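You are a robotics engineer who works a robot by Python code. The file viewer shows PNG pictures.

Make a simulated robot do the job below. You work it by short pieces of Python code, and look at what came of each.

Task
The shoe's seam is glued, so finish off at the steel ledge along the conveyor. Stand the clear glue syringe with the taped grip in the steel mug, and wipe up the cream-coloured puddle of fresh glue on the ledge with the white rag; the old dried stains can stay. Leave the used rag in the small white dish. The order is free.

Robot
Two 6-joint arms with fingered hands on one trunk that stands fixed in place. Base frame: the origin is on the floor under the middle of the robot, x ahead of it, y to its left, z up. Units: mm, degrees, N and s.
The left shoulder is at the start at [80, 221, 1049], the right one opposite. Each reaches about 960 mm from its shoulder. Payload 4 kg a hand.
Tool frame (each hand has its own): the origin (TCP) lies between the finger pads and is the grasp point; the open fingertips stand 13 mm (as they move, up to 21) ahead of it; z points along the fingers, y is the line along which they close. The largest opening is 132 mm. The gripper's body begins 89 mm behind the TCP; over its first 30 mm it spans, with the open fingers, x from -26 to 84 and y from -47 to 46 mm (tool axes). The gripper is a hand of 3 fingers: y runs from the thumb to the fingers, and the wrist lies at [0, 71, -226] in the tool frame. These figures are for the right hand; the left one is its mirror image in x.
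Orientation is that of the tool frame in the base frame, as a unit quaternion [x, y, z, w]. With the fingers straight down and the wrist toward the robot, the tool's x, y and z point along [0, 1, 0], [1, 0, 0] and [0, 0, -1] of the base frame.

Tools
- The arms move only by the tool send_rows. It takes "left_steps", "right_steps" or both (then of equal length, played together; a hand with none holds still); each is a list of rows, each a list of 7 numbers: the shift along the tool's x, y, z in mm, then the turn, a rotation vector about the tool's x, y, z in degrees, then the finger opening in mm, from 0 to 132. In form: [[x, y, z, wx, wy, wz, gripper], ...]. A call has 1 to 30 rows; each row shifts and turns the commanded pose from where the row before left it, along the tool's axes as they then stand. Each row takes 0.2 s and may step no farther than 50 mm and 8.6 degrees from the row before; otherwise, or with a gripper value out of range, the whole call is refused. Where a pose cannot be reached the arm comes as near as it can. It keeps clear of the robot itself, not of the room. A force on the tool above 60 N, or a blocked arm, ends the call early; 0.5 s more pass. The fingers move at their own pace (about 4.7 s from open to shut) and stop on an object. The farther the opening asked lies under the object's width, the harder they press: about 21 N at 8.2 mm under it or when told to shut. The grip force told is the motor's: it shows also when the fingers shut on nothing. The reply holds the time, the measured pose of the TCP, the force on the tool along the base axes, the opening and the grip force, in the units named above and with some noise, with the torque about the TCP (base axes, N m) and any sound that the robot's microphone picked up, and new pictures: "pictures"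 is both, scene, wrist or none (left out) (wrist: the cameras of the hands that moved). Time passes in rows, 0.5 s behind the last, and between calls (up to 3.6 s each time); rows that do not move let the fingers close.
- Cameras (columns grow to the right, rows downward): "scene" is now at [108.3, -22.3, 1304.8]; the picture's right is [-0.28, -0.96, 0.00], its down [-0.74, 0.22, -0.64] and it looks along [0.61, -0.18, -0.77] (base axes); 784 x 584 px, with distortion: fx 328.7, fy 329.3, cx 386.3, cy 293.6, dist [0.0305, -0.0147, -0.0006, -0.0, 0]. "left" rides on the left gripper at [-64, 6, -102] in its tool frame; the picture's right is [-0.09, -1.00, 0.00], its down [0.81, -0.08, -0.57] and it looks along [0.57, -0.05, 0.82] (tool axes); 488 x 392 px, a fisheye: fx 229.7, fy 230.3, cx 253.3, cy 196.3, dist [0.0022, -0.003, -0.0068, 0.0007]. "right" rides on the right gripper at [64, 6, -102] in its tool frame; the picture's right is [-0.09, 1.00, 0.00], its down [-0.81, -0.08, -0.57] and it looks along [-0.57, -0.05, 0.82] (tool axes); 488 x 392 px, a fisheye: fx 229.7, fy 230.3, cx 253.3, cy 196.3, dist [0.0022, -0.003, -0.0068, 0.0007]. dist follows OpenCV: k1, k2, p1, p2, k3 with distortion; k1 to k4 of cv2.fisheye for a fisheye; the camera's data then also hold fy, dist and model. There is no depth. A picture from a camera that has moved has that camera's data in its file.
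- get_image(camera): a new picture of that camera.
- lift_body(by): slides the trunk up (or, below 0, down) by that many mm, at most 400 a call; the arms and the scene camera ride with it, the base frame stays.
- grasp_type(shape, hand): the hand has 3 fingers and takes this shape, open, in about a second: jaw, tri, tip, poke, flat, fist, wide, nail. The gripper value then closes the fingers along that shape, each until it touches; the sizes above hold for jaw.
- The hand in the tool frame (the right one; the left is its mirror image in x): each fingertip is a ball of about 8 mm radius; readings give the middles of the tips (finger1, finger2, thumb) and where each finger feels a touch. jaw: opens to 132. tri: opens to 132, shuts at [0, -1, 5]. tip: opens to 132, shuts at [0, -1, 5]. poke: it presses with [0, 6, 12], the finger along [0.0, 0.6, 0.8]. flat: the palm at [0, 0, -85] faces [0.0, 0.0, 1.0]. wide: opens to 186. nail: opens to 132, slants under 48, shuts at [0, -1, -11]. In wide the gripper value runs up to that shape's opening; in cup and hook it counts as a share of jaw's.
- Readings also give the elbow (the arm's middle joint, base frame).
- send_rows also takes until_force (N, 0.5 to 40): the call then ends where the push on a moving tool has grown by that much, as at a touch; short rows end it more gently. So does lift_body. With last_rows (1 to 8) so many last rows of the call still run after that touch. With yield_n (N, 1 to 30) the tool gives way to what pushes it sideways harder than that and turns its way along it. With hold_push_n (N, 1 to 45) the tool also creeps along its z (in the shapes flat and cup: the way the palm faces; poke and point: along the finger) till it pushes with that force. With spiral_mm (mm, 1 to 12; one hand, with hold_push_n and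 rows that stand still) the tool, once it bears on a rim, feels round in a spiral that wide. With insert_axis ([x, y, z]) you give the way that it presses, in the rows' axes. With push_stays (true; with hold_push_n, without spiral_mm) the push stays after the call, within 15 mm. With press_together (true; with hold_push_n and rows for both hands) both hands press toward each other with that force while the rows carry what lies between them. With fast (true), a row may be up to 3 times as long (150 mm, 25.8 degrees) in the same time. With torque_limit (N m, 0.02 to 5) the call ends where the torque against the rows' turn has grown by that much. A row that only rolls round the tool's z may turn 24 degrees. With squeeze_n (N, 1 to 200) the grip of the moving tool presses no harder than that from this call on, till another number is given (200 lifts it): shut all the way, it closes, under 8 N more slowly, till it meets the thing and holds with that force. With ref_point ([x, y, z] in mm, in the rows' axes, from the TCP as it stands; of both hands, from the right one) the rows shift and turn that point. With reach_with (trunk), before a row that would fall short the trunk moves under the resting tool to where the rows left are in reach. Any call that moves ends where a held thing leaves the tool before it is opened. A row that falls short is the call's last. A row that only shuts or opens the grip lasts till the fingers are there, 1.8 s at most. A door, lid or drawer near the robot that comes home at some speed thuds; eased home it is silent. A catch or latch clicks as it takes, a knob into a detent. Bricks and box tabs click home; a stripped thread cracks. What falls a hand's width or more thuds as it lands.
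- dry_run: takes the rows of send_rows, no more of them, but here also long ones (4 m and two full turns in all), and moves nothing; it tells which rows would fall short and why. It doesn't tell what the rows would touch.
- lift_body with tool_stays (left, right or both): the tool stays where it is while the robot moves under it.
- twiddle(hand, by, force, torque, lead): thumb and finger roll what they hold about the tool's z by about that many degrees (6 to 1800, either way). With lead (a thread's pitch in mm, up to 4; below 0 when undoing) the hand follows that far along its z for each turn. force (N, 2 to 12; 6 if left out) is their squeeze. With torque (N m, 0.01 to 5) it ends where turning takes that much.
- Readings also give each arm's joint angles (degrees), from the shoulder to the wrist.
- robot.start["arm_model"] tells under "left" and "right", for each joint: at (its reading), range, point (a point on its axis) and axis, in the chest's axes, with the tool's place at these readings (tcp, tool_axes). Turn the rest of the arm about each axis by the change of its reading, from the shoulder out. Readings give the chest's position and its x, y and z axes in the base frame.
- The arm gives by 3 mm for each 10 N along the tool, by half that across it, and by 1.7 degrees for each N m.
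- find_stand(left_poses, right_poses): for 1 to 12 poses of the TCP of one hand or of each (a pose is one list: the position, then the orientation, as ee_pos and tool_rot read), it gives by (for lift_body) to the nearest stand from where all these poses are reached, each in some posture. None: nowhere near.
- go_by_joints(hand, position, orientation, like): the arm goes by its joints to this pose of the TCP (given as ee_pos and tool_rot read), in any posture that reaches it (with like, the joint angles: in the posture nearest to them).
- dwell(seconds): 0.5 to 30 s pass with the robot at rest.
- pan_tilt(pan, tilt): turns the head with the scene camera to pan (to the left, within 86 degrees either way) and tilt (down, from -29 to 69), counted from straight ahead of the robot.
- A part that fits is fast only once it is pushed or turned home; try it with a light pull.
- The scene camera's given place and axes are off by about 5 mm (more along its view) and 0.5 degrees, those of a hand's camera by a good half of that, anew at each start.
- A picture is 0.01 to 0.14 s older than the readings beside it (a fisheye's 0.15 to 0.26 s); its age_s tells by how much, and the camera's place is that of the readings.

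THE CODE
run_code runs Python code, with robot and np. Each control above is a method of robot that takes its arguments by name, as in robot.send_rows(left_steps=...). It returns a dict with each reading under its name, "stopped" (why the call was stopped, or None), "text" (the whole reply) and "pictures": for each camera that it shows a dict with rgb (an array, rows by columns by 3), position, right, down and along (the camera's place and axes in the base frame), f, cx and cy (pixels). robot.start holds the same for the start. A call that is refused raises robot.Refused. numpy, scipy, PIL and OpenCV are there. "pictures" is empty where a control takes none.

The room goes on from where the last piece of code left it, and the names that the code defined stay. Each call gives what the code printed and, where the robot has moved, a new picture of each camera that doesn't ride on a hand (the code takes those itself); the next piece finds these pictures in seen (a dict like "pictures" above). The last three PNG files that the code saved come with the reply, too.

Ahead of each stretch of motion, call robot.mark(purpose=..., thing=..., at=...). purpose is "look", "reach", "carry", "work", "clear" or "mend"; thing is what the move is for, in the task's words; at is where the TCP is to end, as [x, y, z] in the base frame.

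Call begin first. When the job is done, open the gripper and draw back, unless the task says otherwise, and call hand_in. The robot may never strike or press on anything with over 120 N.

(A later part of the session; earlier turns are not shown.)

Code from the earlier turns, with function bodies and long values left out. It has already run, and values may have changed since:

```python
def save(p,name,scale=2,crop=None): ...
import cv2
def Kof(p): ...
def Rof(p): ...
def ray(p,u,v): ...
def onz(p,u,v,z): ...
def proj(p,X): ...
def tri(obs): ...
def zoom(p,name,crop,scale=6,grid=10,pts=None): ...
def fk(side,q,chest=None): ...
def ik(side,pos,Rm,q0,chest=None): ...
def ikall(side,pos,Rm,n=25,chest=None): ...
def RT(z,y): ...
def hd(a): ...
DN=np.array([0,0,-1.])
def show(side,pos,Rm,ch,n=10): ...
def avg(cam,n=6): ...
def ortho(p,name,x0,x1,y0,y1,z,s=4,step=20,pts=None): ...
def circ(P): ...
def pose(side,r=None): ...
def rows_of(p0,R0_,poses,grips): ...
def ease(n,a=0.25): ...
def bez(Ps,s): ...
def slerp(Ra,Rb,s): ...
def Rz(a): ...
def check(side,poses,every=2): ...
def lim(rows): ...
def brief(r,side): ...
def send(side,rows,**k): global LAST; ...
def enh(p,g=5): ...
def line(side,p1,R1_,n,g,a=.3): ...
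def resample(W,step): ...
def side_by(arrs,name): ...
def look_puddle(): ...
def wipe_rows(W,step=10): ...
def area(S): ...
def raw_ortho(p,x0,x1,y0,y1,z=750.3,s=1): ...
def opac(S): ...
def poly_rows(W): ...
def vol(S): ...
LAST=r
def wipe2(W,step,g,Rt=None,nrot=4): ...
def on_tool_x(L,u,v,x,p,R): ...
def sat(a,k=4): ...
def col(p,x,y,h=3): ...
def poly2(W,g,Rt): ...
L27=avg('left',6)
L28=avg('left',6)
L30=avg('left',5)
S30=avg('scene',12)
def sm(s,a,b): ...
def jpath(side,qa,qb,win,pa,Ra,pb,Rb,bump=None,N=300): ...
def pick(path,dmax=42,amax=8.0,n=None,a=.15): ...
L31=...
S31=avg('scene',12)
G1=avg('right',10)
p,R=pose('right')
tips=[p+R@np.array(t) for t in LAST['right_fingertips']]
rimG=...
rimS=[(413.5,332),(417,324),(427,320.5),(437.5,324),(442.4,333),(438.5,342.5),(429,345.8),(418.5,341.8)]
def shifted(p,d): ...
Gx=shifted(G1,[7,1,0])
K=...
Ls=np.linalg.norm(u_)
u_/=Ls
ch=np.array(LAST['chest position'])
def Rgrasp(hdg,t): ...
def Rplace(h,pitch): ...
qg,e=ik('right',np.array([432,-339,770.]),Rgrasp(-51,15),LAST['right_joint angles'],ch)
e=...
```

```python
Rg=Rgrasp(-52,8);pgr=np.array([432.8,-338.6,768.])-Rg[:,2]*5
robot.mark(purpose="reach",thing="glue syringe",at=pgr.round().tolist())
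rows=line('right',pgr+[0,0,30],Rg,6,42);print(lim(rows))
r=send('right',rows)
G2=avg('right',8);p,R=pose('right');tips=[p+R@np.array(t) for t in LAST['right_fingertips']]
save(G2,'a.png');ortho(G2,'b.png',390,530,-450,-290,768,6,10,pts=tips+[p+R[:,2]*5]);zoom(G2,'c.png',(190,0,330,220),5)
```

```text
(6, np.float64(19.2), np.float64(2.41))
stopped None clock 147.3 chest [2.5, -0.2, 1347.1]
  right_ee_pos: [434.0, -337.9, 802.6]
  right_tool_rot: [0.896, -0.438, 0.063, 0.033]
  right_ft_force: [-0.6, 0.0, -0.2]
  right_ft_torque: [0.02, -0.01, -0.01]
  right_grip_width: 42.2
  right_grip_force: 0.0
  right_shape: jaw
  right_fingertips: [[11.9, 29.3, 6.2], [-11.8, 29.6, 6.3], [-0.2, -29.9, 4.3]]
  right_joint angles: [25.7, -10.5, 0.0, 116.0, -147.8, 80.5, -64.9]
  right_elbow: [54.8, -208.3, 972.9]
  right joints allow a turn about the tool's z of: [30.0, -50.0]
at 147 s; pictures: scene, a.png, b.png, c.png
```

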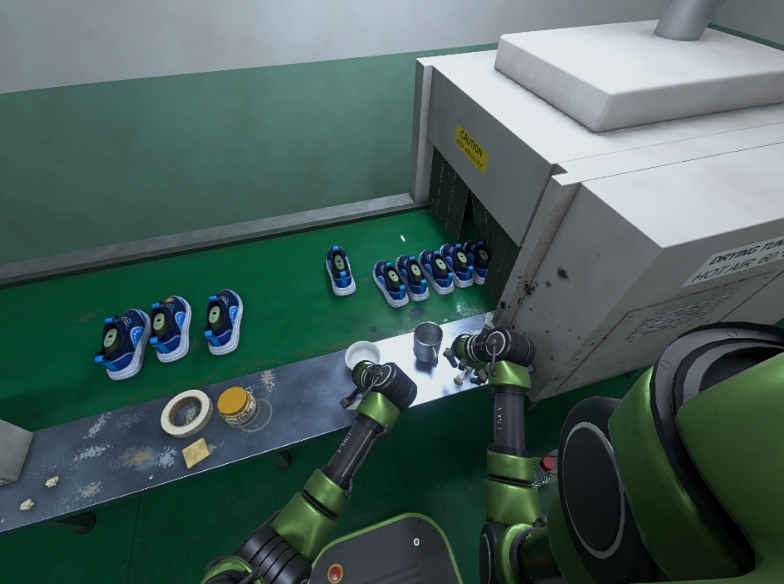

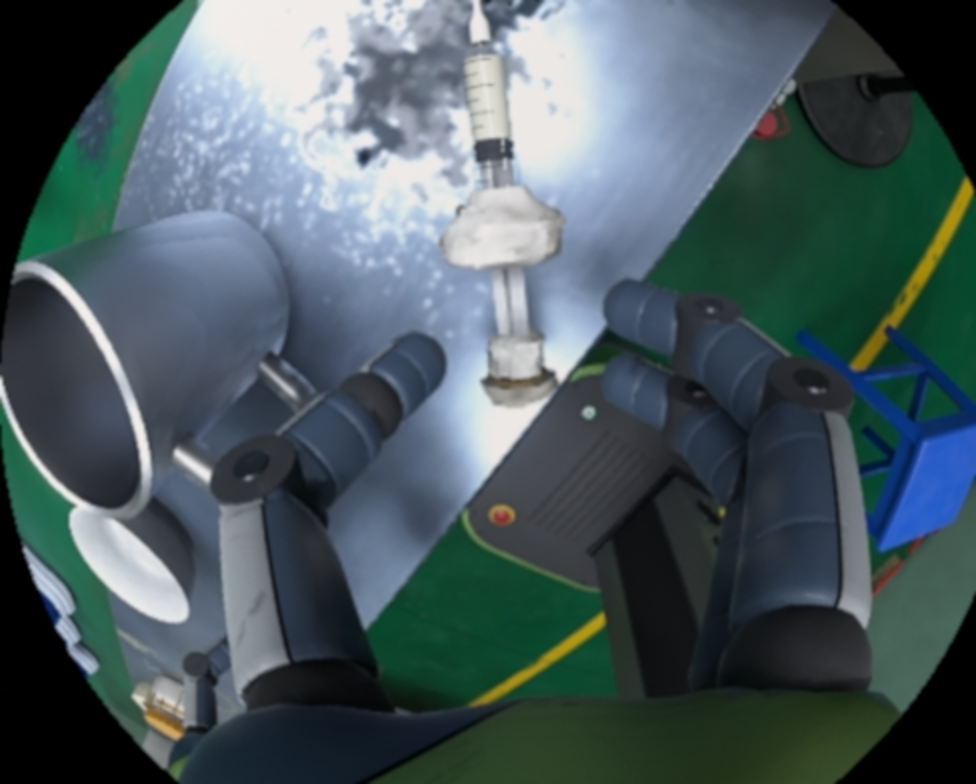

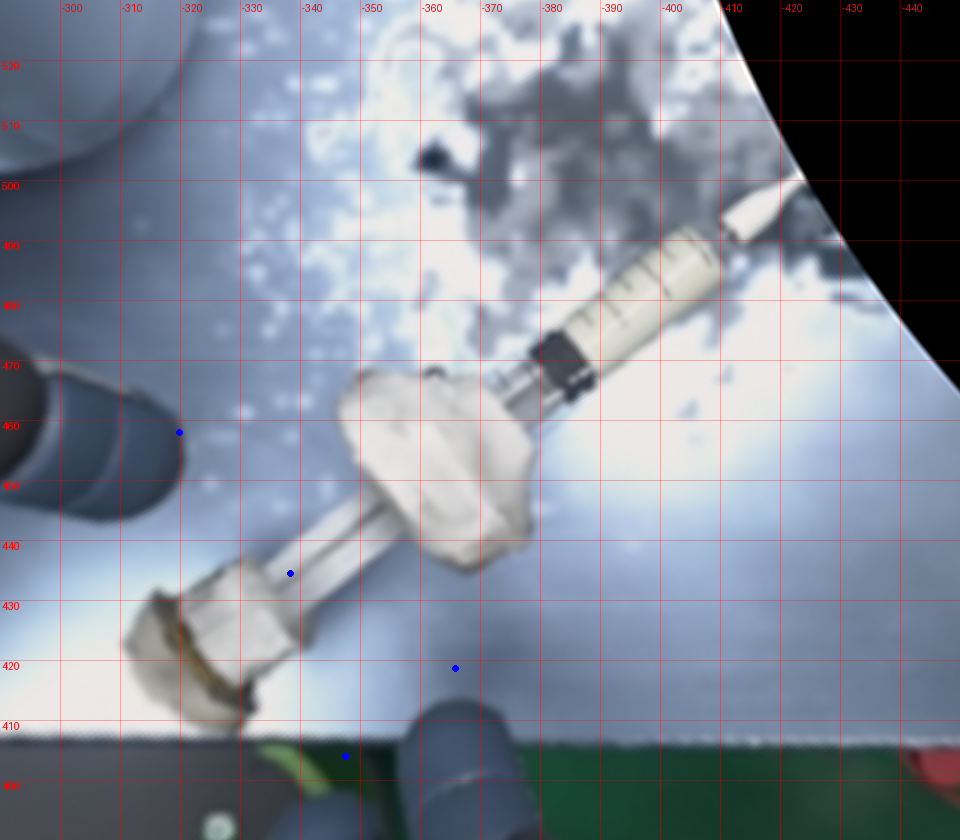

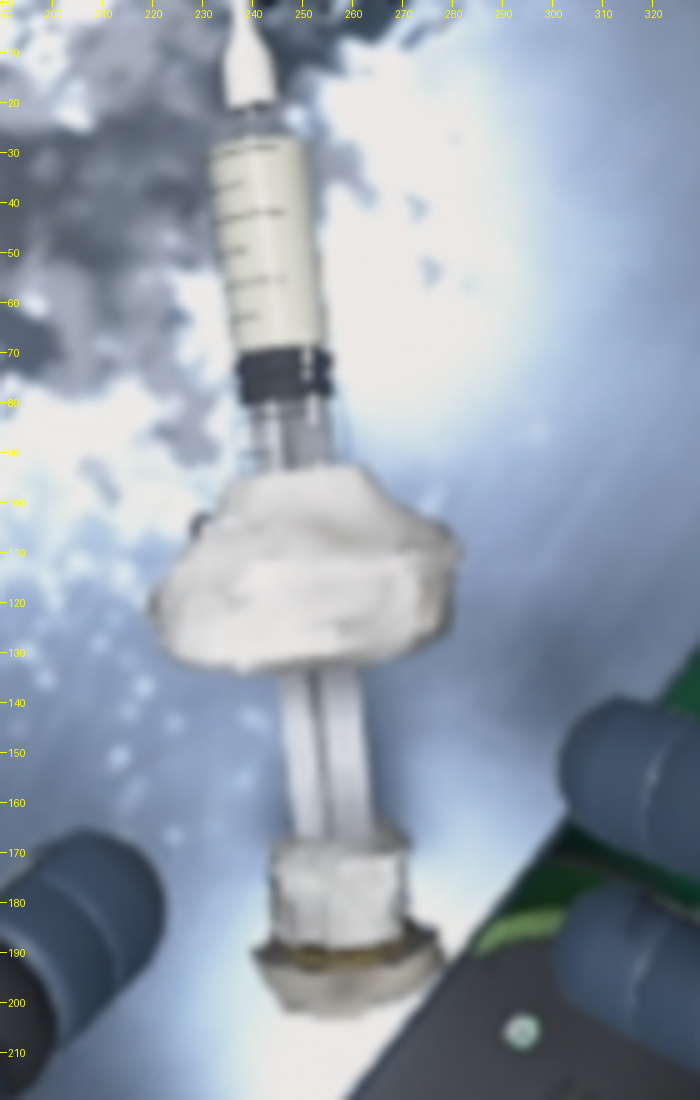

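```python
for n,(a,b) in dict(dot=((200,78),(181.5,78)),piston=((245,73.7),(246.3,74.5)),b0=((237.7,42),(241,28)),junc=((257.7,134),(256.3,167.3))).items(): print(n,tri([(G1,*a),(G2,*b)]))
pgr=np.array([435,-340.2,767.5])-Rg[:,2]*5
r=send('right',line('right',pgr,Rg,4,40),until_force=4)
G3=avg('right',5);zoom(G3,'a.png',(170,0,350,240),4)
if r['stopped'] is None:
    r=send('right',[[0,0,0,0,0,0,0]]*2,squeeze_n=10)
    G4=avg('right',5);zoom(G4,'b.png',(170,0,350,240),4)
```

```text
dot (array([ 503.25, -362.3 ,  768.57]), [0.1, 0.1])
piston (array([ 467.81, -383.66,  783.87]), [0.4, 0.4])
b0 (array([ 485.57, -405.89,  779.32]), [0.5, 0.5])
junc (array([ 433.26, -339.29,  780.6 ]), [0.8, 0.8])
stopped None clock 149.0 chest [2.7, -0.2, 1347.0]
  right_ee_pos: [433.9, -339.5, 773.1]
  right_tool_rot: [0.896, -0.438, 0.063, 0.032]
  right_ft_force: [0.2, -0.3, 0.4]
  right_ft_torque: [0.0, -0.02, 0.03]
  right_grip_width: 39.9
  right_grip_force: 0.1
  right_shape: jaw
  right_fingertips: [[11.2, 27.8, 5.1], [-12.0, 28.1, 5.1], [-1.0, -28.6, 3.7]]
  right_joint angles: [26.0, -10.9, 0.0, 111.4, -147.1, 76.4, -67.9]
  right_elbow: [50.0, -207.5, 971.3]
  right joints allow a turn about the tool's z of: [30.0, -60.0]
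stopped None clock 151.7 chest [2.6, -0.3, 1347.0]
  right_ee_pos: [433.9, -339.7, 772.9]
  right_tool_rot: [0.896, -0.438, 0.063, 0.033]
  right_ft_force: [-0.4, 0.9, 0.8]
  right_mean force: [-0.1, -0.11, 0.12]
  right_ft_torque: [0.01, -0.01, 0.01]
  right_grip_width: 7.5
  right_grip_force: 6.8
  right_shape: jaw
  right_fingertips: [[12.0, 7.8, 4.9], [-12.0, 10.2, 6.3], [0.1, -15.1, 3.8]]
  right_touch: [[10.6, 2.6, 5.5], [-11.2, 5.9, 4.9], [-1.0, -8.5, 4.2]]
  right_joint angles: [26.0, -10.9, 0.0, 111.3, -147.1, 76.3, -67.9]
  right_elbow: [50.0, -207.5, 971.3]
  right joints allow a turn about the tool's z of: [30.0, -60.0]
at 152 s; pictures: scene, a.png, b.png
```

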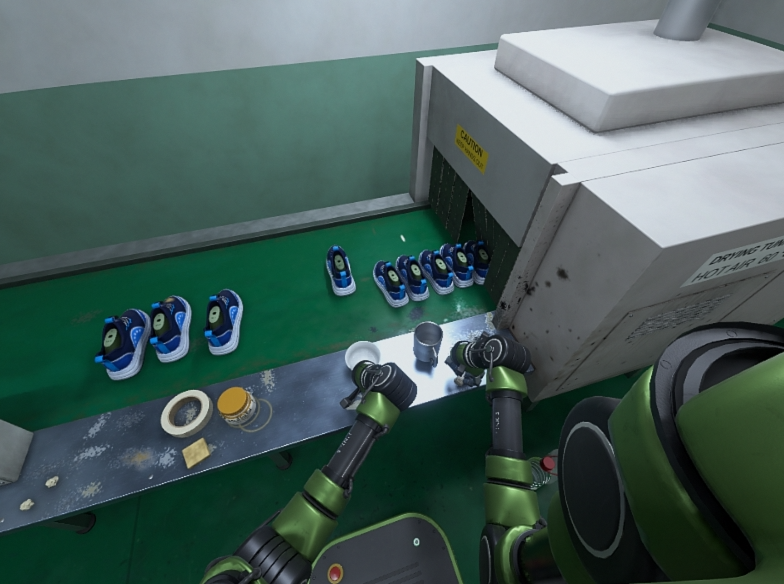

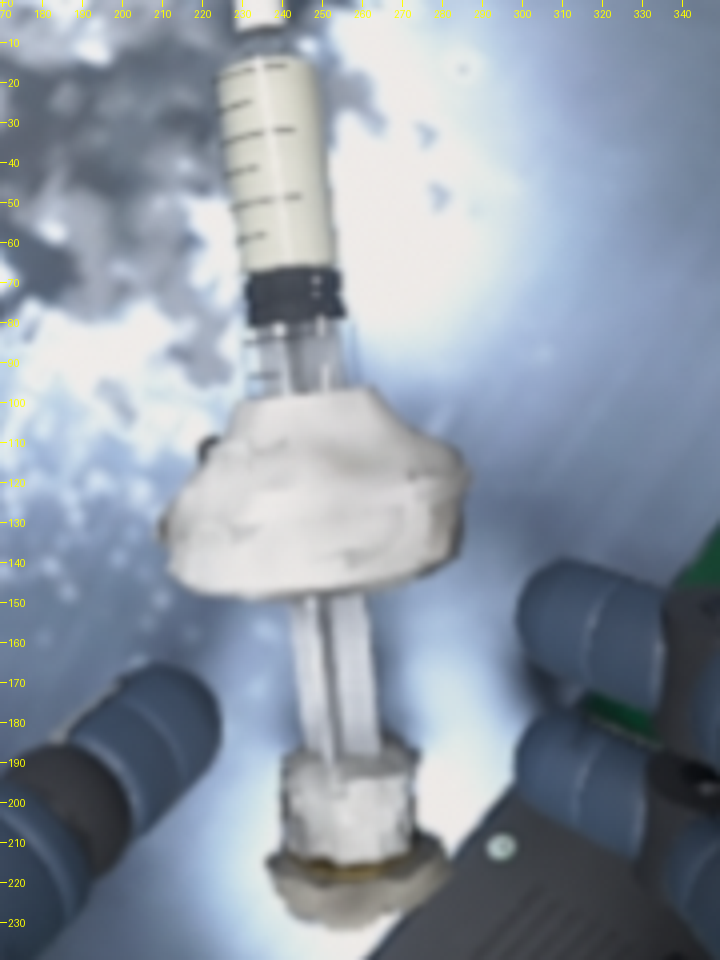

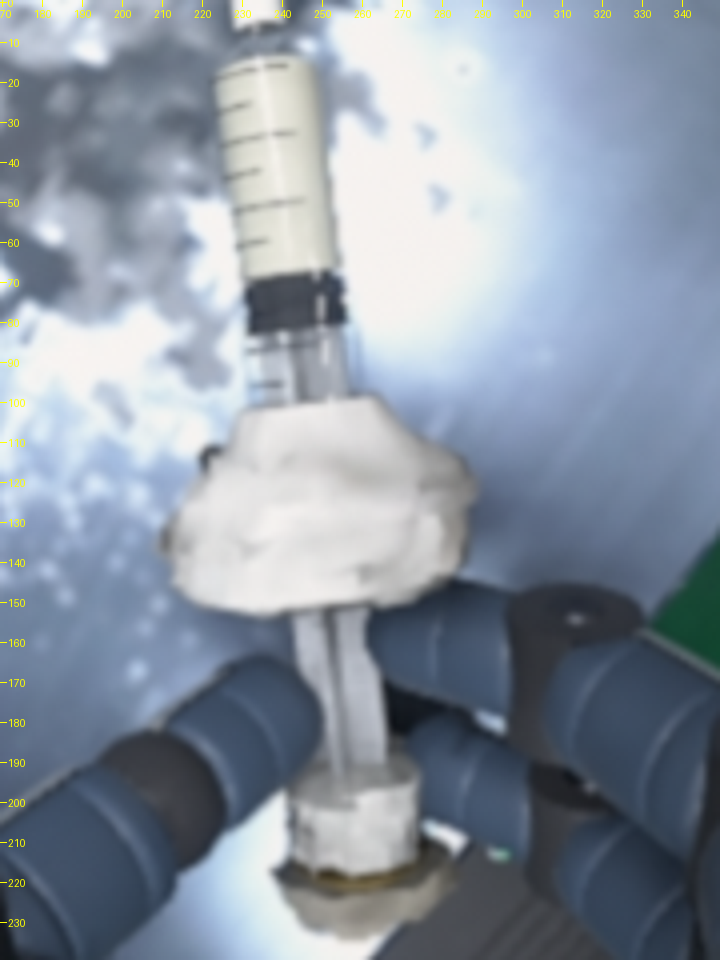

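```python
TIP=np.array([115,-2.5,19.]);MUG=np.array([545,-275.])
H=52;Rp=Rplace(H,23)
tipxy=MUG-15*hd(H)[:2]
pab=np.r_[tipxy,875]-Rp@TIP
p0,Ra=pose('right')
n=20;ps=[]
for s in ease(n,.22):
    ps.append((bez([p0,p0+[0,0,130],pab+[-60,-50,25],pab],s),slerp(Ra,Rp,sm(s,.06,1))))
check('right',ps,2)
for p,R in ps[::2]:
    t=p+R@TIP;c=p+R@[84,6,-102];print('tip',t.round(0),'r',np.linalg.norm(t[:2]-MUG).round(0),'cam',c.round(0))
rows=rows_of(p0,Ra,ps,0);print(lim(rows))
print(robot.dry_run(right_steps=rows)['text'])
```

```text
0 [ 434. -340.  776.] [  26.  -11.  112. -147.   77.  -68.] err 0.0 elb [  51. -206.  972.] wr [ 359. -357.  999.]
2 [ 435. -339.  798.] [  26.  -10.  115. -148.   80.  -65.] err 0.0 elb [  54. -208.  972.] wr [ 360. -358. 1022.]
4 [ 439. -337.  841.] [  29.   -8.  119. -144.   86.  -56.] err 0.0 elb [  70. -215.  971.] wr [ 362. -374. 1061.]
6 [ 449. -332.  884.] [  32.   -4.  121. -138.   89.  -42.] err 0.0 elb [  91. -227.  971.] wr [ 363. -397. 1095.]
8 [ 462. -325.  922.] [  35.   -1.  122. -133.   89.  -27.] err 0.0 elb [ 106. -239.  972.] wr [ 362. -418. 1115.]
10 [ 478. -315.  953.] [  37.   -0.  122. -129.   84.  -11.] err 0.0 elb [ 111. -244.  972.] wr [ 359. -431. 1121.]
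12 [ 498. -303.  976.] [  37.   -1.  122. -128.   77.    3.] err 0.0 elb [ 107. -240.  972.] wr [ 355. -430. 1116.]
14 [ 519. -288.  989.] [  35.   -3.  122. -129.   69.   16.] err 0.0 elb [  97. -232.  971.] wr [ 355. -416. 1103.]
16 [ 539. -273.  991.] [  32.   -5.  121. -132.   61.   26.] err 0.0 elb [  87. -224.  970.] wr [ 361. -396. 1087.]
18 [ 549. -265.  989.] [  30.   -5.  120. -134.   57.   31.] err 0.0 elb [  83. -222.  970.] wr [ 366. -385. 1078.]
19 [ 551. -264.  988.] [  30.   -6.  120. -134.   57.   31.] err 0.0 elb [  83. -222.  970.] wr [ 367. -384. 1076.]
tip [ 507. -430.  773.] r 160.0 cam [ 472. -397.  889.]
tip [ 508. -430.  795.] r 159.0 cam [ 472. -398.  911.]
tip [ 504. -433.  827.] r 164.0 cam [ 470. -411.  946.]
tip [ 498. -433.  852.] r 164.0 cam [ 467. -428.  973.]
tip [ 494. -423.  868.] r 157.0 cam [ 462. -440.  988.]
tip [ 493. -402.  877.] r 138.0 cam [ 455. -440.  991.]
tip [ 498. -372.  882.] r 108.0 cam [ 451. -427.  984.]
tip [ 510. -336.  883.] r 70.0 cam [ 453. -402.  973.]
tip [ 525. -304.  880.] r 35.0 cam [ 461. -375.  960.]
tip [ 535. -289.  876.] r 17.0 cam [ 467. -361.  952.]
(20, np.float64(23.6), np.float64(8.73))
every row is in reach
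right fingertips at the last pose, as now bent (base frame): [[544.0, -259.0, 975.0], [547.0, -249.0, 997.0], [564.0, -270.0, 987.0]]
at 152 s; pictures: scene
```

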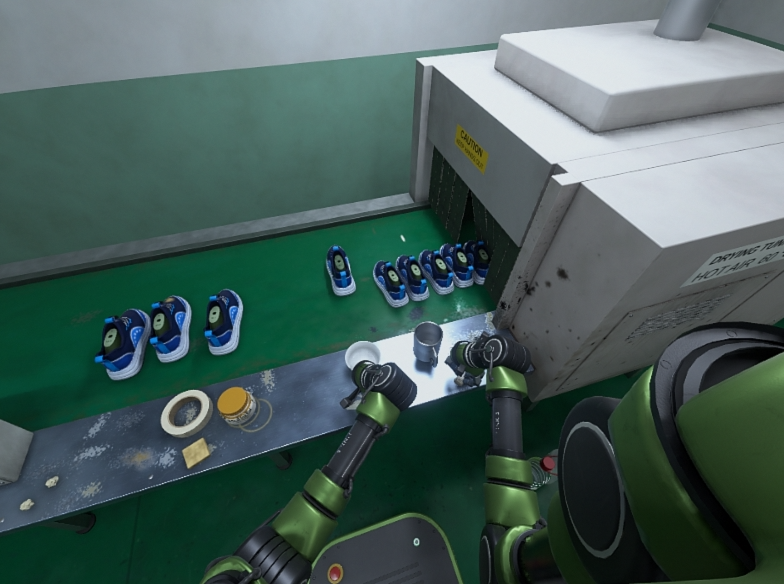

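```python
H=48;Rp=Rplace(H,23)
tipxy=MUG-15*hd(H)[:2];pab=np.r_[tipxy,875]-Rp@TIP
ps=[(bez([p0,p0+[5,18,135],pab+[-65,-10,25],pab],s),slerp(Ra,Rp,sm(s,.06,1))) for s in ease(22,.22)]
check('right',ps,3)
print(min((p+R@TIP)[2] for p,R in ps if np.linalg.norm((p+R@TIP)[:2]-MUG)<75))
rows=rows_of(p0,Ra,ps,0);print(lim(rows))
t=robot.dry_run(right_steps=rows)['text'];print(t)
if 'fall short' not in t:
    robot.mark(purpose="carry",thing="glue syringe",at=(pab-[0,0,121]).round().tolist())
    r=send('right',rows)
    G5=avg('right',6);S32=avg('scene',8);L32=avg('left',6)
    save(G5,'a.png');zoom(S32,'b.png',(390,265,520,385),8);save(L32,'c.png')
```

```text
0 [ 434. -339.  775.] [  26.  -11.  112. -147.   77.  -68.] err 0.0 elb [  51. -206.  972.] wr [ 359. -357.  999.]
3 [ 437. -334.  811.] [  26.  -10.  117. -147.   81.  -62.] err 0.0 elb [  56. -209.  971.] wr [ 361. -356. 1034.]
6 [ 447. -320.  873.] [  29.   -6.  122. -141.   87.  -45.] err 0.0 elb [  78. -219.  970.] wr [ 362. -375. 1087.]
9 [ 463. -304.  926.] [  32.   -3.  125. -135.   85.  -24.] err 0.0 elb [  95. -230.  971.] wr [ 358. -396. 1117.]
12 [ 486. -288.  965.] [  34.   -4.  125. -131.   78.   -2.] err 0.0 elb [  94. -229.  971.] wr [ 350. -404. 1120.]
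15 [ 513. -275.  988.] [  33.   -6.  125. -133.   66.   17.] err 0.0 elb [  81. -221.  970.] wr [ 346. -393. 1106.]
18 [ 541. -266.  991.] [  30.   -7.  123. -137.   56.   32.] err 0.0 elb [  72. -216.  970.] wr [ 354. -376. 1085.]
21 [ 551. -264.  988.] [  28.   -7.  122. -138.   53.   35.] err 0.0 elb [  72. -216.  970.] wr [ 360. -371. 1076.]
875.0
(22, np.float64(21.9), np.float64(8.15))
every row is in reach
right fingertips at the last pose, as now bent (base frame): [[545.0, -259.0, 975.0], [549.0, -249.0, 997.0], [564.0, -271.0, 987.0]]
stopped None clock 156.8 chest [2.6, -0.3, 1347.1]
  right_ee_pos: [550.9, -264.0, 989.5]
  right_tool_rot: [-0.339, 0.759, 0.228, 0.506]
  right_ft_force: [0.0, -0.7, 0.3]
  right_ft_torque: [0.0, 0.03, -0.01]
  right_grip_width: 7.5
  right_grip_force: 7.0
  right_shape: jaw
  right_fingertips: [[12.0, 7.8, 4.9], [-12.0, 10.2, 6.3], [-0.2, -13.7, 4.8]]
  right_touch: [[11.5, 1.8, 5.5], [-11.6, 6.3, 5.2], [-1.3, -8.5, 4.0]]
  right_joint angles: [28.4, -7.6, 0.0, 121.7, -137.6, 53.1, 35.0]
  right_elbow: [68.4, -215.9, 971.7]
  right joints allow a turn about the tool's z of: [90.0, -150.0]
at 157 s; pictures: scene, a.png, b.png, c.png
```

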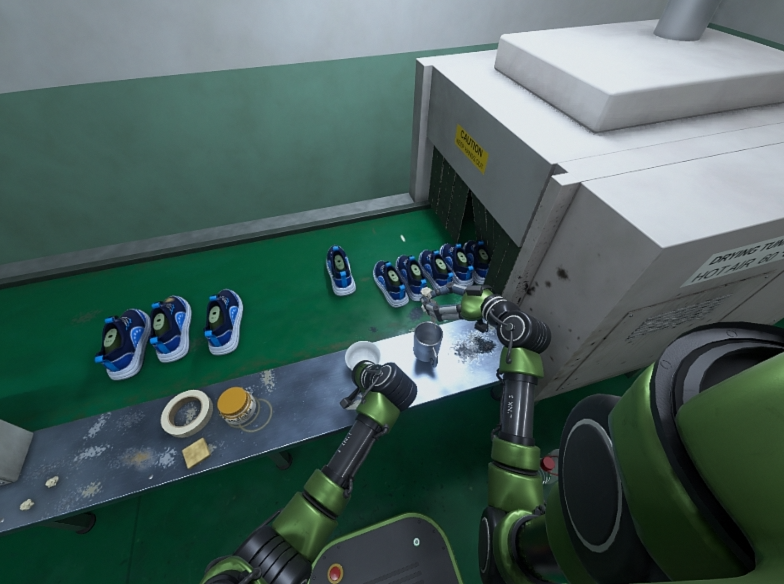

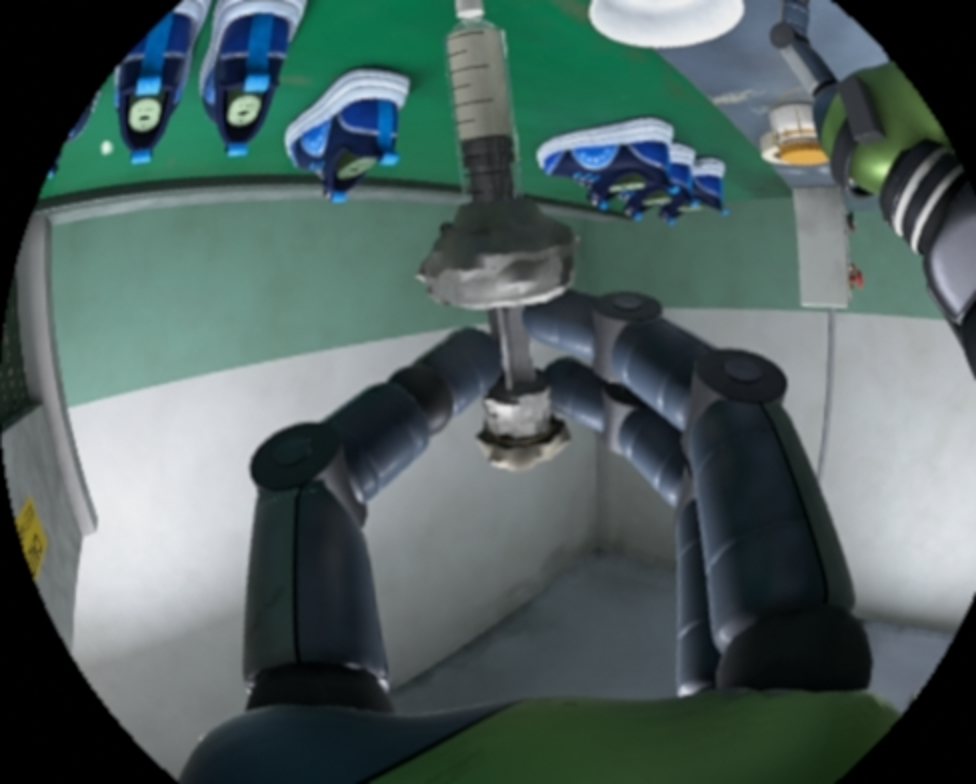

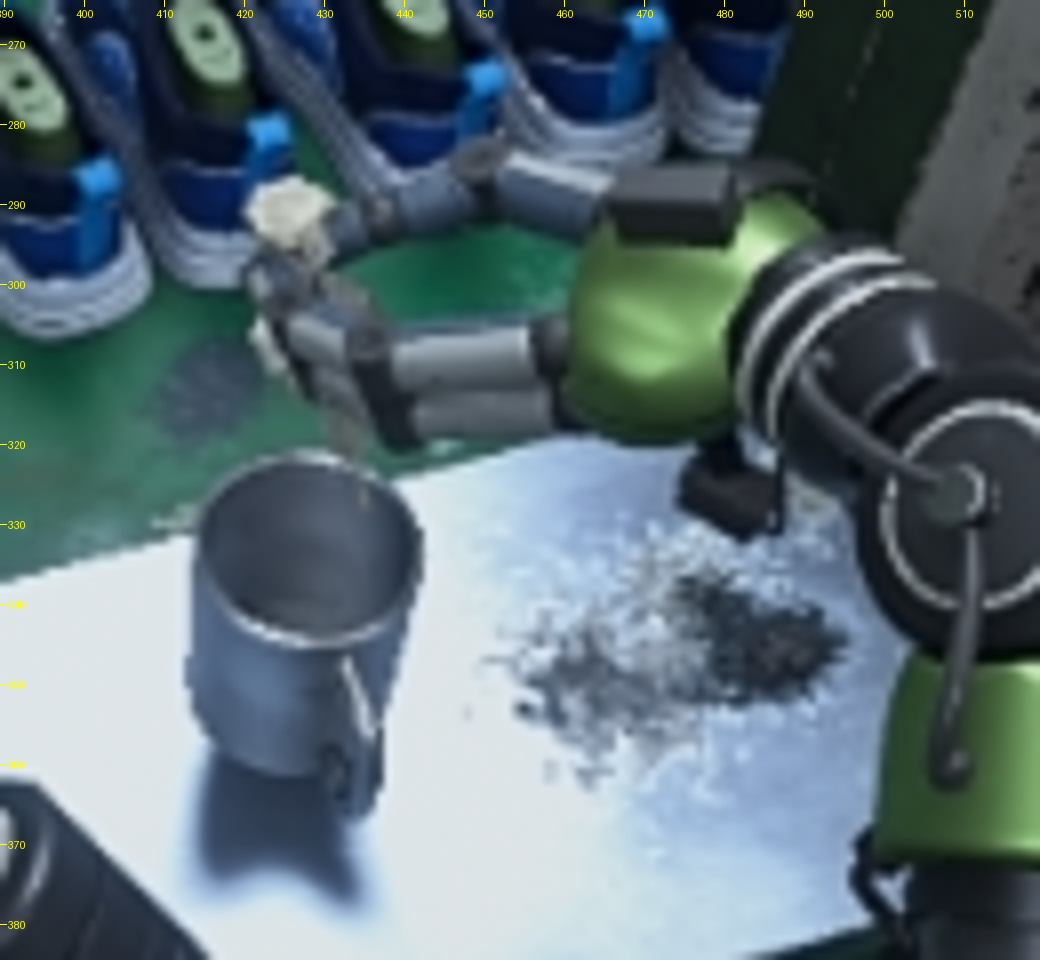

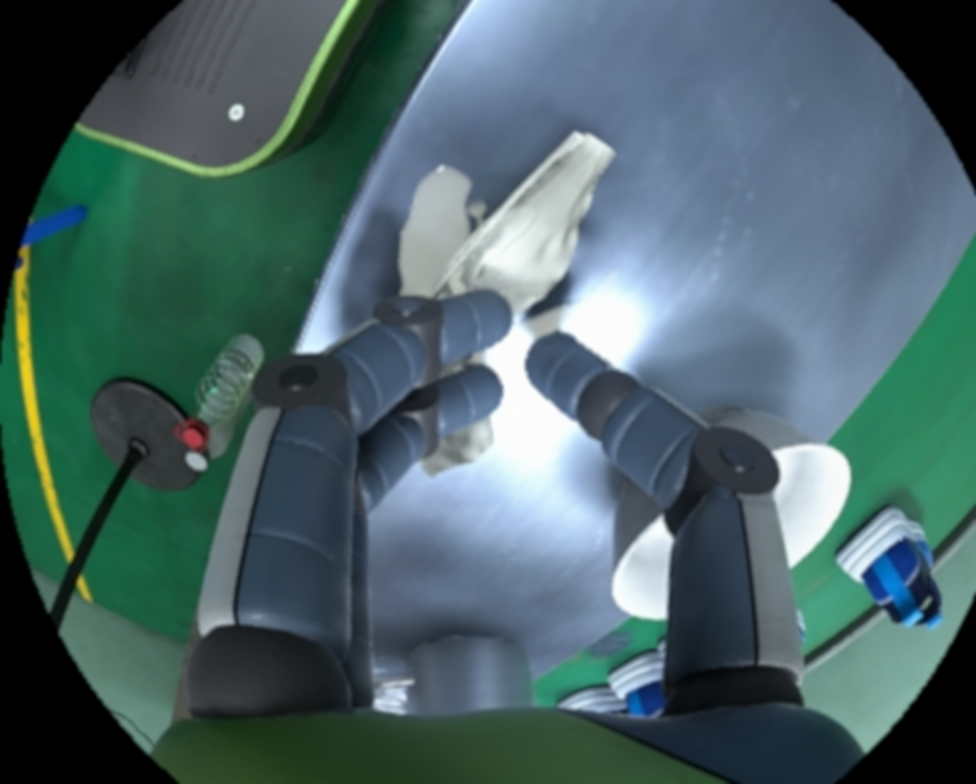

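```python
p,R=pose('right');t=p+R@TIP;k=p+R@[-25,-2.5,2]
print('tip',t,proj(S32,t),'seen',onz(S32,435,328.3,t[2]),'knob',k,proj(S32,k),onz(S32,425.7,290.7,k[2]))
print('mug',circ([onz(S32,u,v,847) for u,v in rimS]))
```

```text
tip [ 534.84 -285.23  876.  ] [[435.82 329.83]] seen [ 539.95 -284.95  876.  ] knob [ 560.43 -257.18 1011.82] [[427.27 291.79]] [ 564.63 -254.82 1011.82]
mug (array([ 549.17, -271.69]), np.float64(40.11918882524449))
at 157 s; pictures: none, as the robot has not moved
```

```python
p0,Ra=pose('right')
r=send('right',line('right',p0+[-.5,-1,-100],Rp,8,0))
G6=avg('right',4);save(G6,'a.png')
p0,Ra=pose('right')
if r['stopped'] is None and np.linalg.norm(r['right_ft_force'])<2:
    ps=[(p0+[0,0,-d],Ra) for d in [5,9,12]+list(np.arange(13.5,32,1.5))]
    r=send('right',rows_of(p0,Ra,ps,0),until_force=1.5)
G7=avg('right',4);S33=avg('scene',6);save(G7,'b.png');zoom(S33,'c.png',(390,285,520,385),8)
```

```text
stopped None clock 159.0 chest [2.6, -0.3, 1347.1]
  right_ee_pos: [549.7, -266.1, 889.8]
  right_tool_rot: [-0.341, 0.761, 0.225, 0.504]
  right_ft_force: [-0.3, 0.5, -0.8]
  right_ft_torque: [0.01, 0.02, -0.01]
  right_grip_width: 7.5
  right_grip_force: 7.3
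  right_shape: jaw
  right_fingertips: [[12.0, 7.8, 4.9], [-12.0, 10.2, 6.3], [-0.2, -13.7, 4.8]]
  right_touch: [[11.1, 1.5, 4.5], [-11.4, 6.0, 4.6], [-1.6, -8.1, 4.2]]
  right_joint angles: [28.5, -9.9, 0.0, 107.3, -126.4, 42.0, 17.9]
  right_elbow: [57.2, -210.7, 973.8]
  right joints allow a turn about the tool's z of: [120.0, -140.0]
stopped stopped in row 11 (right hand): the force on the tool changed by as much as was asked; the commanded pose now lies on the row's line, as far along as the tool got clock 161.8 chest [3.1, -0.3, 1347.0]
  right_ee_pos: [551.0, -265.8, 867.8]
  right_tool_rot: [-0.341, 0.761, 0.225, 0.504]
  right_ft_force: [0.4, -0.2, -0.4]
  right_ft_torque: [-0.01, 0.01, -0.02]
  right_grip_width: 7.5
  right_grip_force: 7.3
  right_shape: jaw
  right_fingertips: [[12.0, 7.8, 4.9], [-12.0, 10.2, 6.3], [-0.2, -13.7, 4.8]]
  right_touch: [[11.1, 2.3, 5.0], [-12.3, 5.3, 5.4], [-0.5, -7.5, 4.2]]
  right_joint angles: [28.5, -10.0, 0.0, 103.7, -123.0, 40.0, 13.4]
  right_elbow: [57.2, -210.7, 973.8]
  right joints allow a turn about the tool's z of: [130.0, -140.0]
  stopped in row 11 (right hand): the force on the tool changed by as much as was asked; the commanded pose now lies on the row's line, as far along as the tool got
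at 162 s; pictures: scene, a.png, b.png, c.png
```

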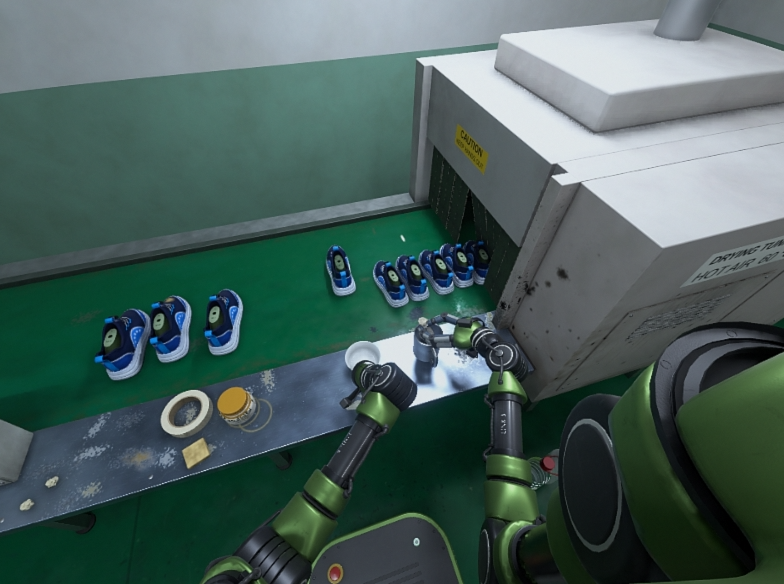

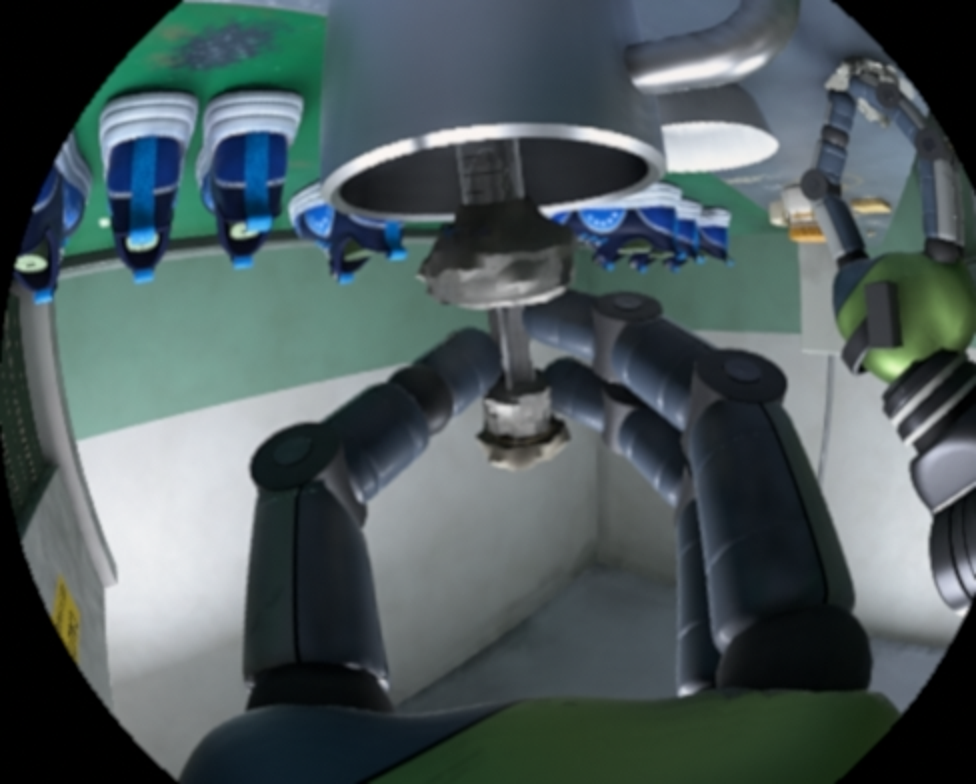

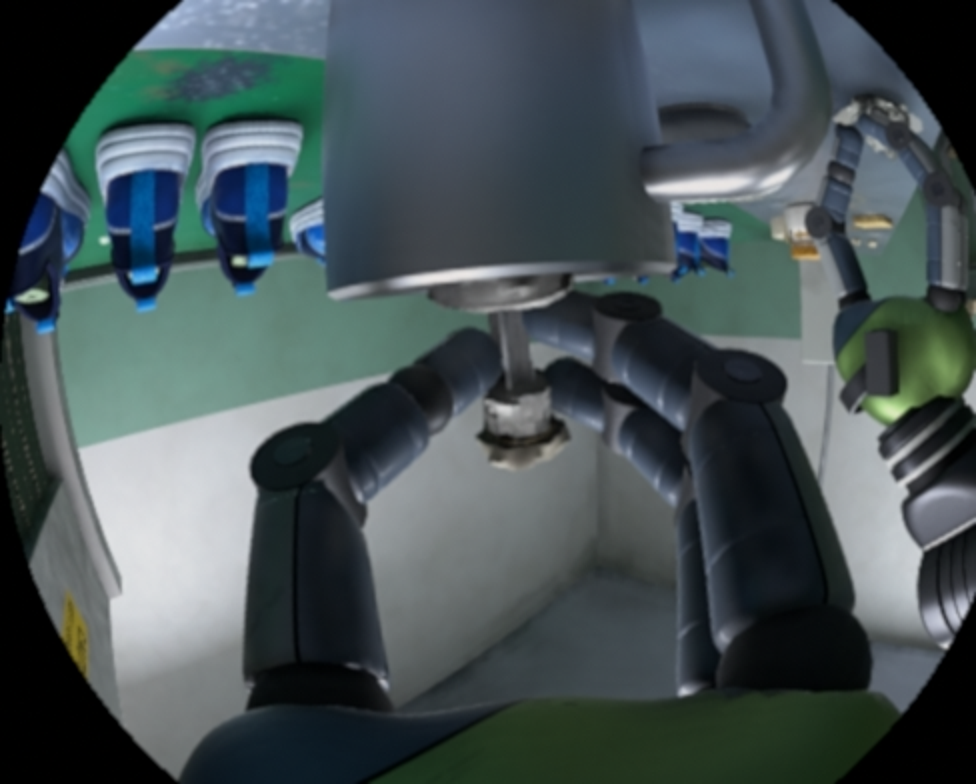

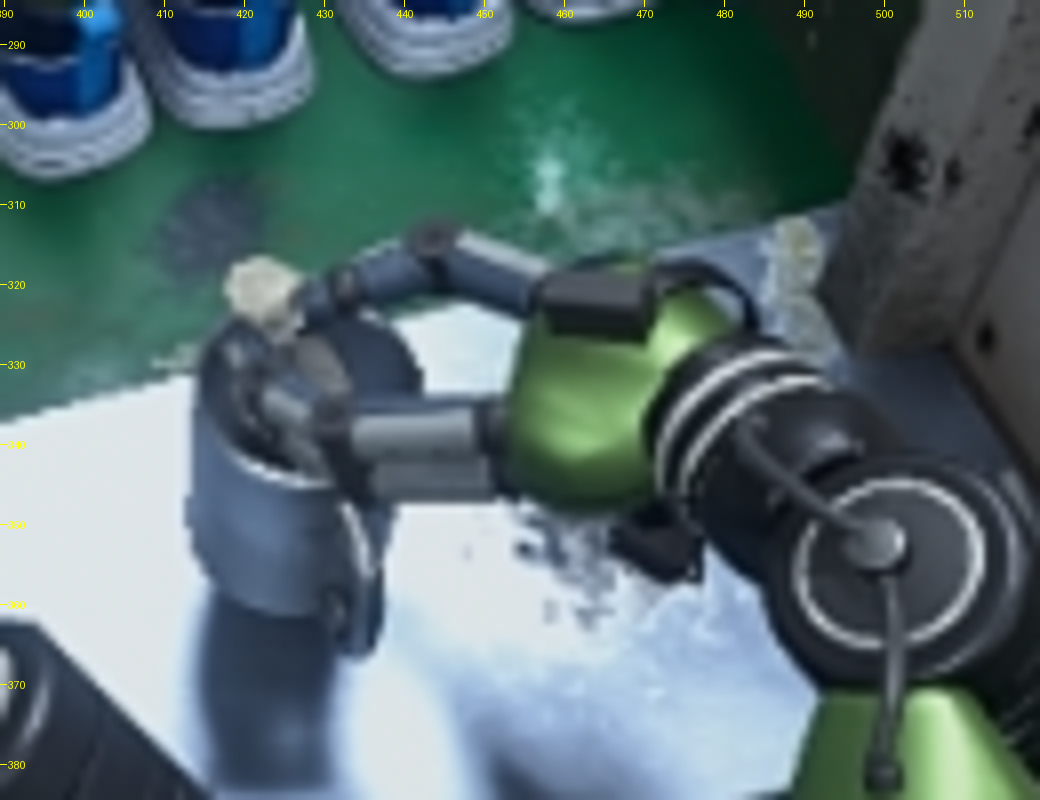

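```python
p0,Ra=pose('right')
pend=p0-hd(H)*135+[0,0,75]
robot.mark(purpose="clear",thing="glue syringe",at=pend.round().tolist())
r=send('right',[[0,0,0,0,0,0,22]]+rows_of(p0,Ra,[(p0+[0,0,2],Ra)],34)+[[0,0,0,0,0,0,52]])
G8=avg('right',4);save(G8,'a.png');S34=avg('scene',5);zoom(S34,'c.png',(390,285,520,385),8)
```

```text
stopped None clock 164.3 chest [2.9, -0.4, 1347.0]
  right_ee_pos: [550.7, -265.9, 869.7]
  right_tool_rot: [-0.341, 0.761, 0.225, 0.504]
  right_ft_force: [-0.9, -1.1, -0.6]
  right_ft_torque: [-0.02, 0.0, 0.03]
  right_grip_width: 51.8
  right_grip_force: 0.1
  right_shape: jaw
  right_fingertips: [[12.6, 33.9, 5.2], [-12.2, 34.2, 5.1], [0.0, -35.3, 3.9]]
  right_joint angles: [28.6, -9.9, 0.0, 104.0, -123.3, 40.2, 13.8]
  right_elbow: [57.2, -210.7, 973.8]
  right joints allow a turn about the tool's z of: [130.0, -140.0]
at 164 s; pictures: scene, a.png, c.png
```

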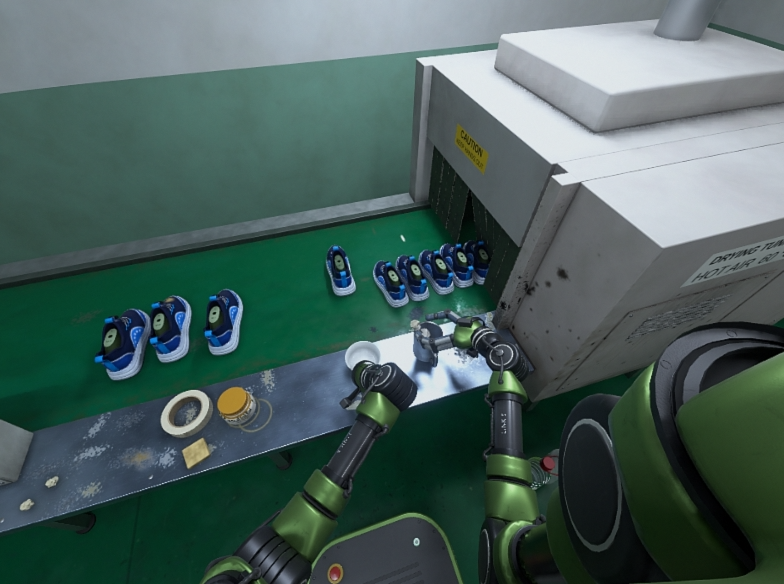

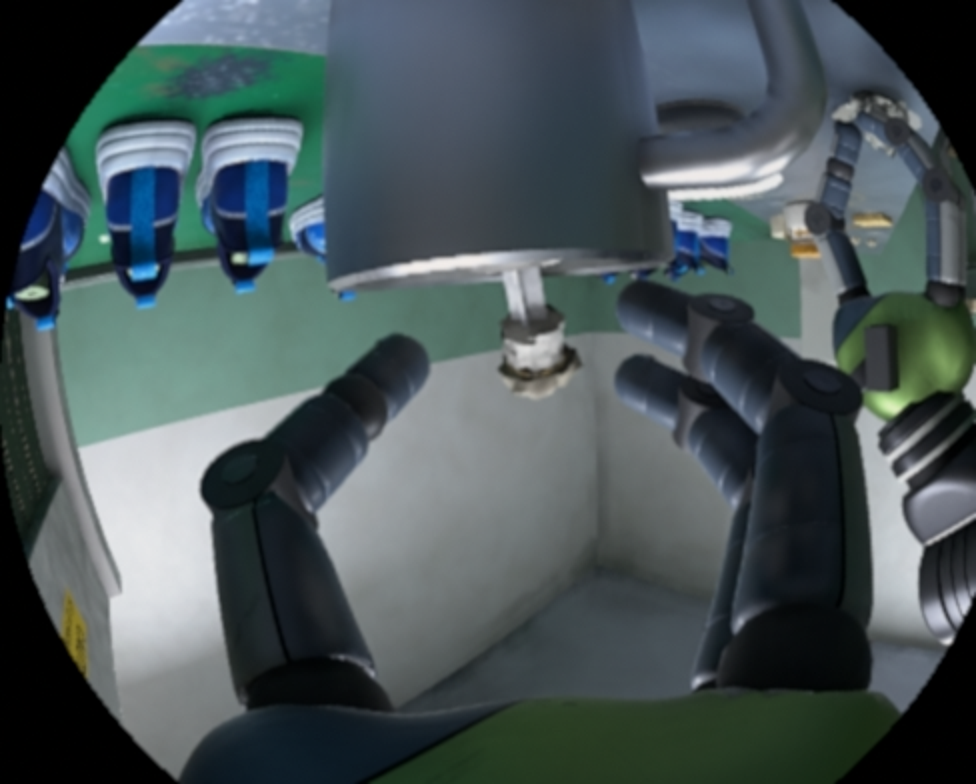

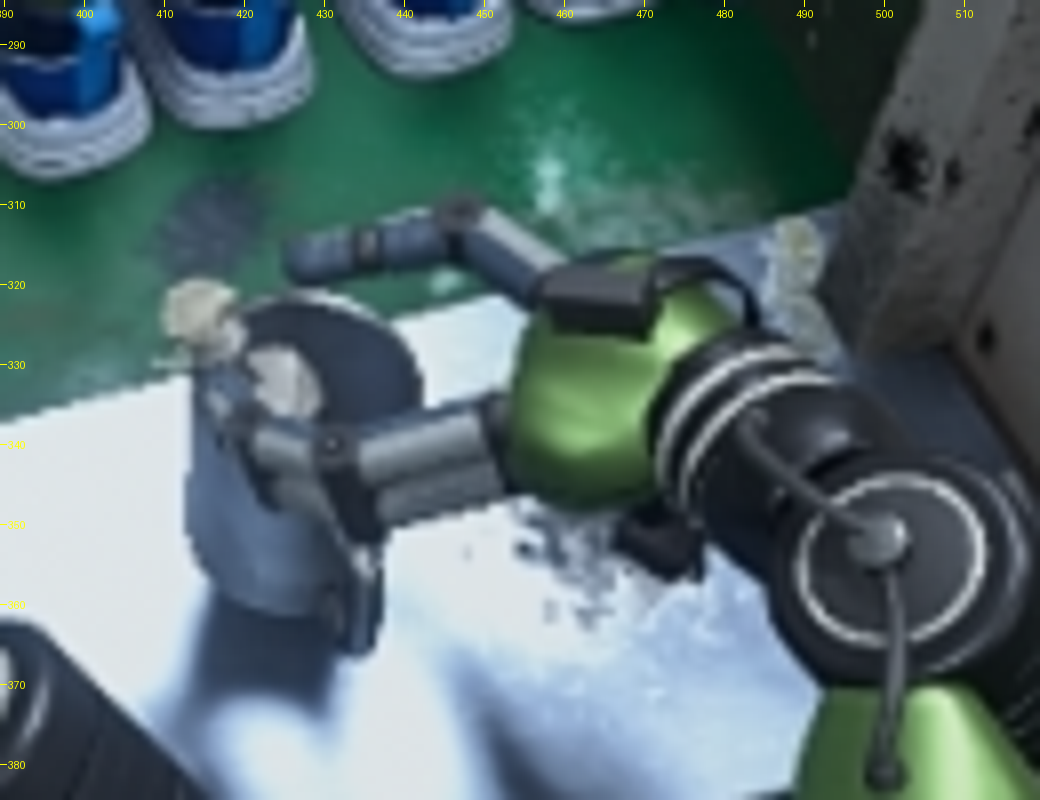

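```python
p0,Ra=pose('right')
pend=np.array([462,-345,935.]);Re=Rplace(55,35)
ps=[(bez([p0,p0-hd(H)*35+[0,0,30],pend],s),slerp(Ra,Re,sm(s,.2,1))) for s in ease(8,.3)]
check('right',ps,3)
rows=rows_of(p0,Ra,ps,np.linspace(54,80,8));print(lim(rows))
t=robot.dry_run(right_steps=rows)['text'];print(t)
if 'fall short' not in t:
    robot.mark(purpose="clear",thing="glue syringe",at=pend.tolist())
    r=send('right',rows)
    G9=avg('right',6);save(G9,'a.png');L33=avg('left',8)
    side_by([cv2.resize(sat(L['rgb'][55:250,180:320],2.5),None,fx=3.5,fy=3.5,interpolation=cv2.INTER_CUBIC) for L in (L30,L31,L33)],'b.png')
    for L in (L30,L31,L32,L33): print(col(L,424,-46),col(L,428,-58),col(L,440,-25))
```

```text
0 [ 549. -268.  872.] [  29.  -10.  104. -123.   41.   14.] err 0.0 elb [  58. -208.  971.] wr [ 358. -376.  960.]
3 [ 517. -299.  901.] [  37.  -10.  112. -126.   54.   14.] err 0.0 elb [  59. -204.  971.] wr [ 334. -409. 1004.]
6 [ 467. -341.  932.] [  46.   -8.  119. -129.   72.   12.] err 0.0 elb [  73. -212.  971.] wr [ 302. -452. 1061.]
7 [ 462. -345.  935.] [  47.   -8.  120. -128.   73.   12.] err 0.0 elb [  74. -212.  971.] wr [ 298. -456. 1064.]
(8, np.float64(28.3), np.float64(3.76))
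every row is in reach
right fingertips at the last pose, as now bent (base frame): [[432.0, -327.0, 923.0], [440.0, -315.0, 942.0], [492.0, -361.0, 933.0]]
stopped None clock 166.6 chest [2.7, -0.5, 1347.0]
  right_ee_pos: [460.6, -343.4, 935.9]
  right_tool_rot: [-0.408, 0.787, 0.212, 0.411]
  right_ft_force: [-0.5, -0.1, -0.2]
  right_ft_torque: [0.0, 0.0, 0.01]
  right_grip_width: 78.7
  right_grip_force: 0.0
  right_shape: jaw
  right_fingertips: [[12.1, 48.0, 5.1], [-11.6, 48.2, 4.8], [-0.4, -48.9, 4.3]]
  right_joint angles: [47.1, -8.0, 0.0, 120.3, -128.5, 72.6, 12.0]
  right_elbow: [67.4, -209.0, 969.9]
  right joints allow a turn about the tool's z of: [80.0, -110.0]
[171.38 181.61 183.14] [164.17 171.69 166.58] [107.89 122.71 134.59]
[170.06 179.77 180.  ] [162.51 169.72 165.2 ] [121.2  134.12 140.76]
[174.95 184.98 185.04] [164.27 172.15 168.38] [124.2  137.26 143.78]
[169.92 179.58 179.78] [156.77 164.15 160.57] [129.32 141.35 144.85]
at 167 s; pictures: scene, a.png, b.png
```

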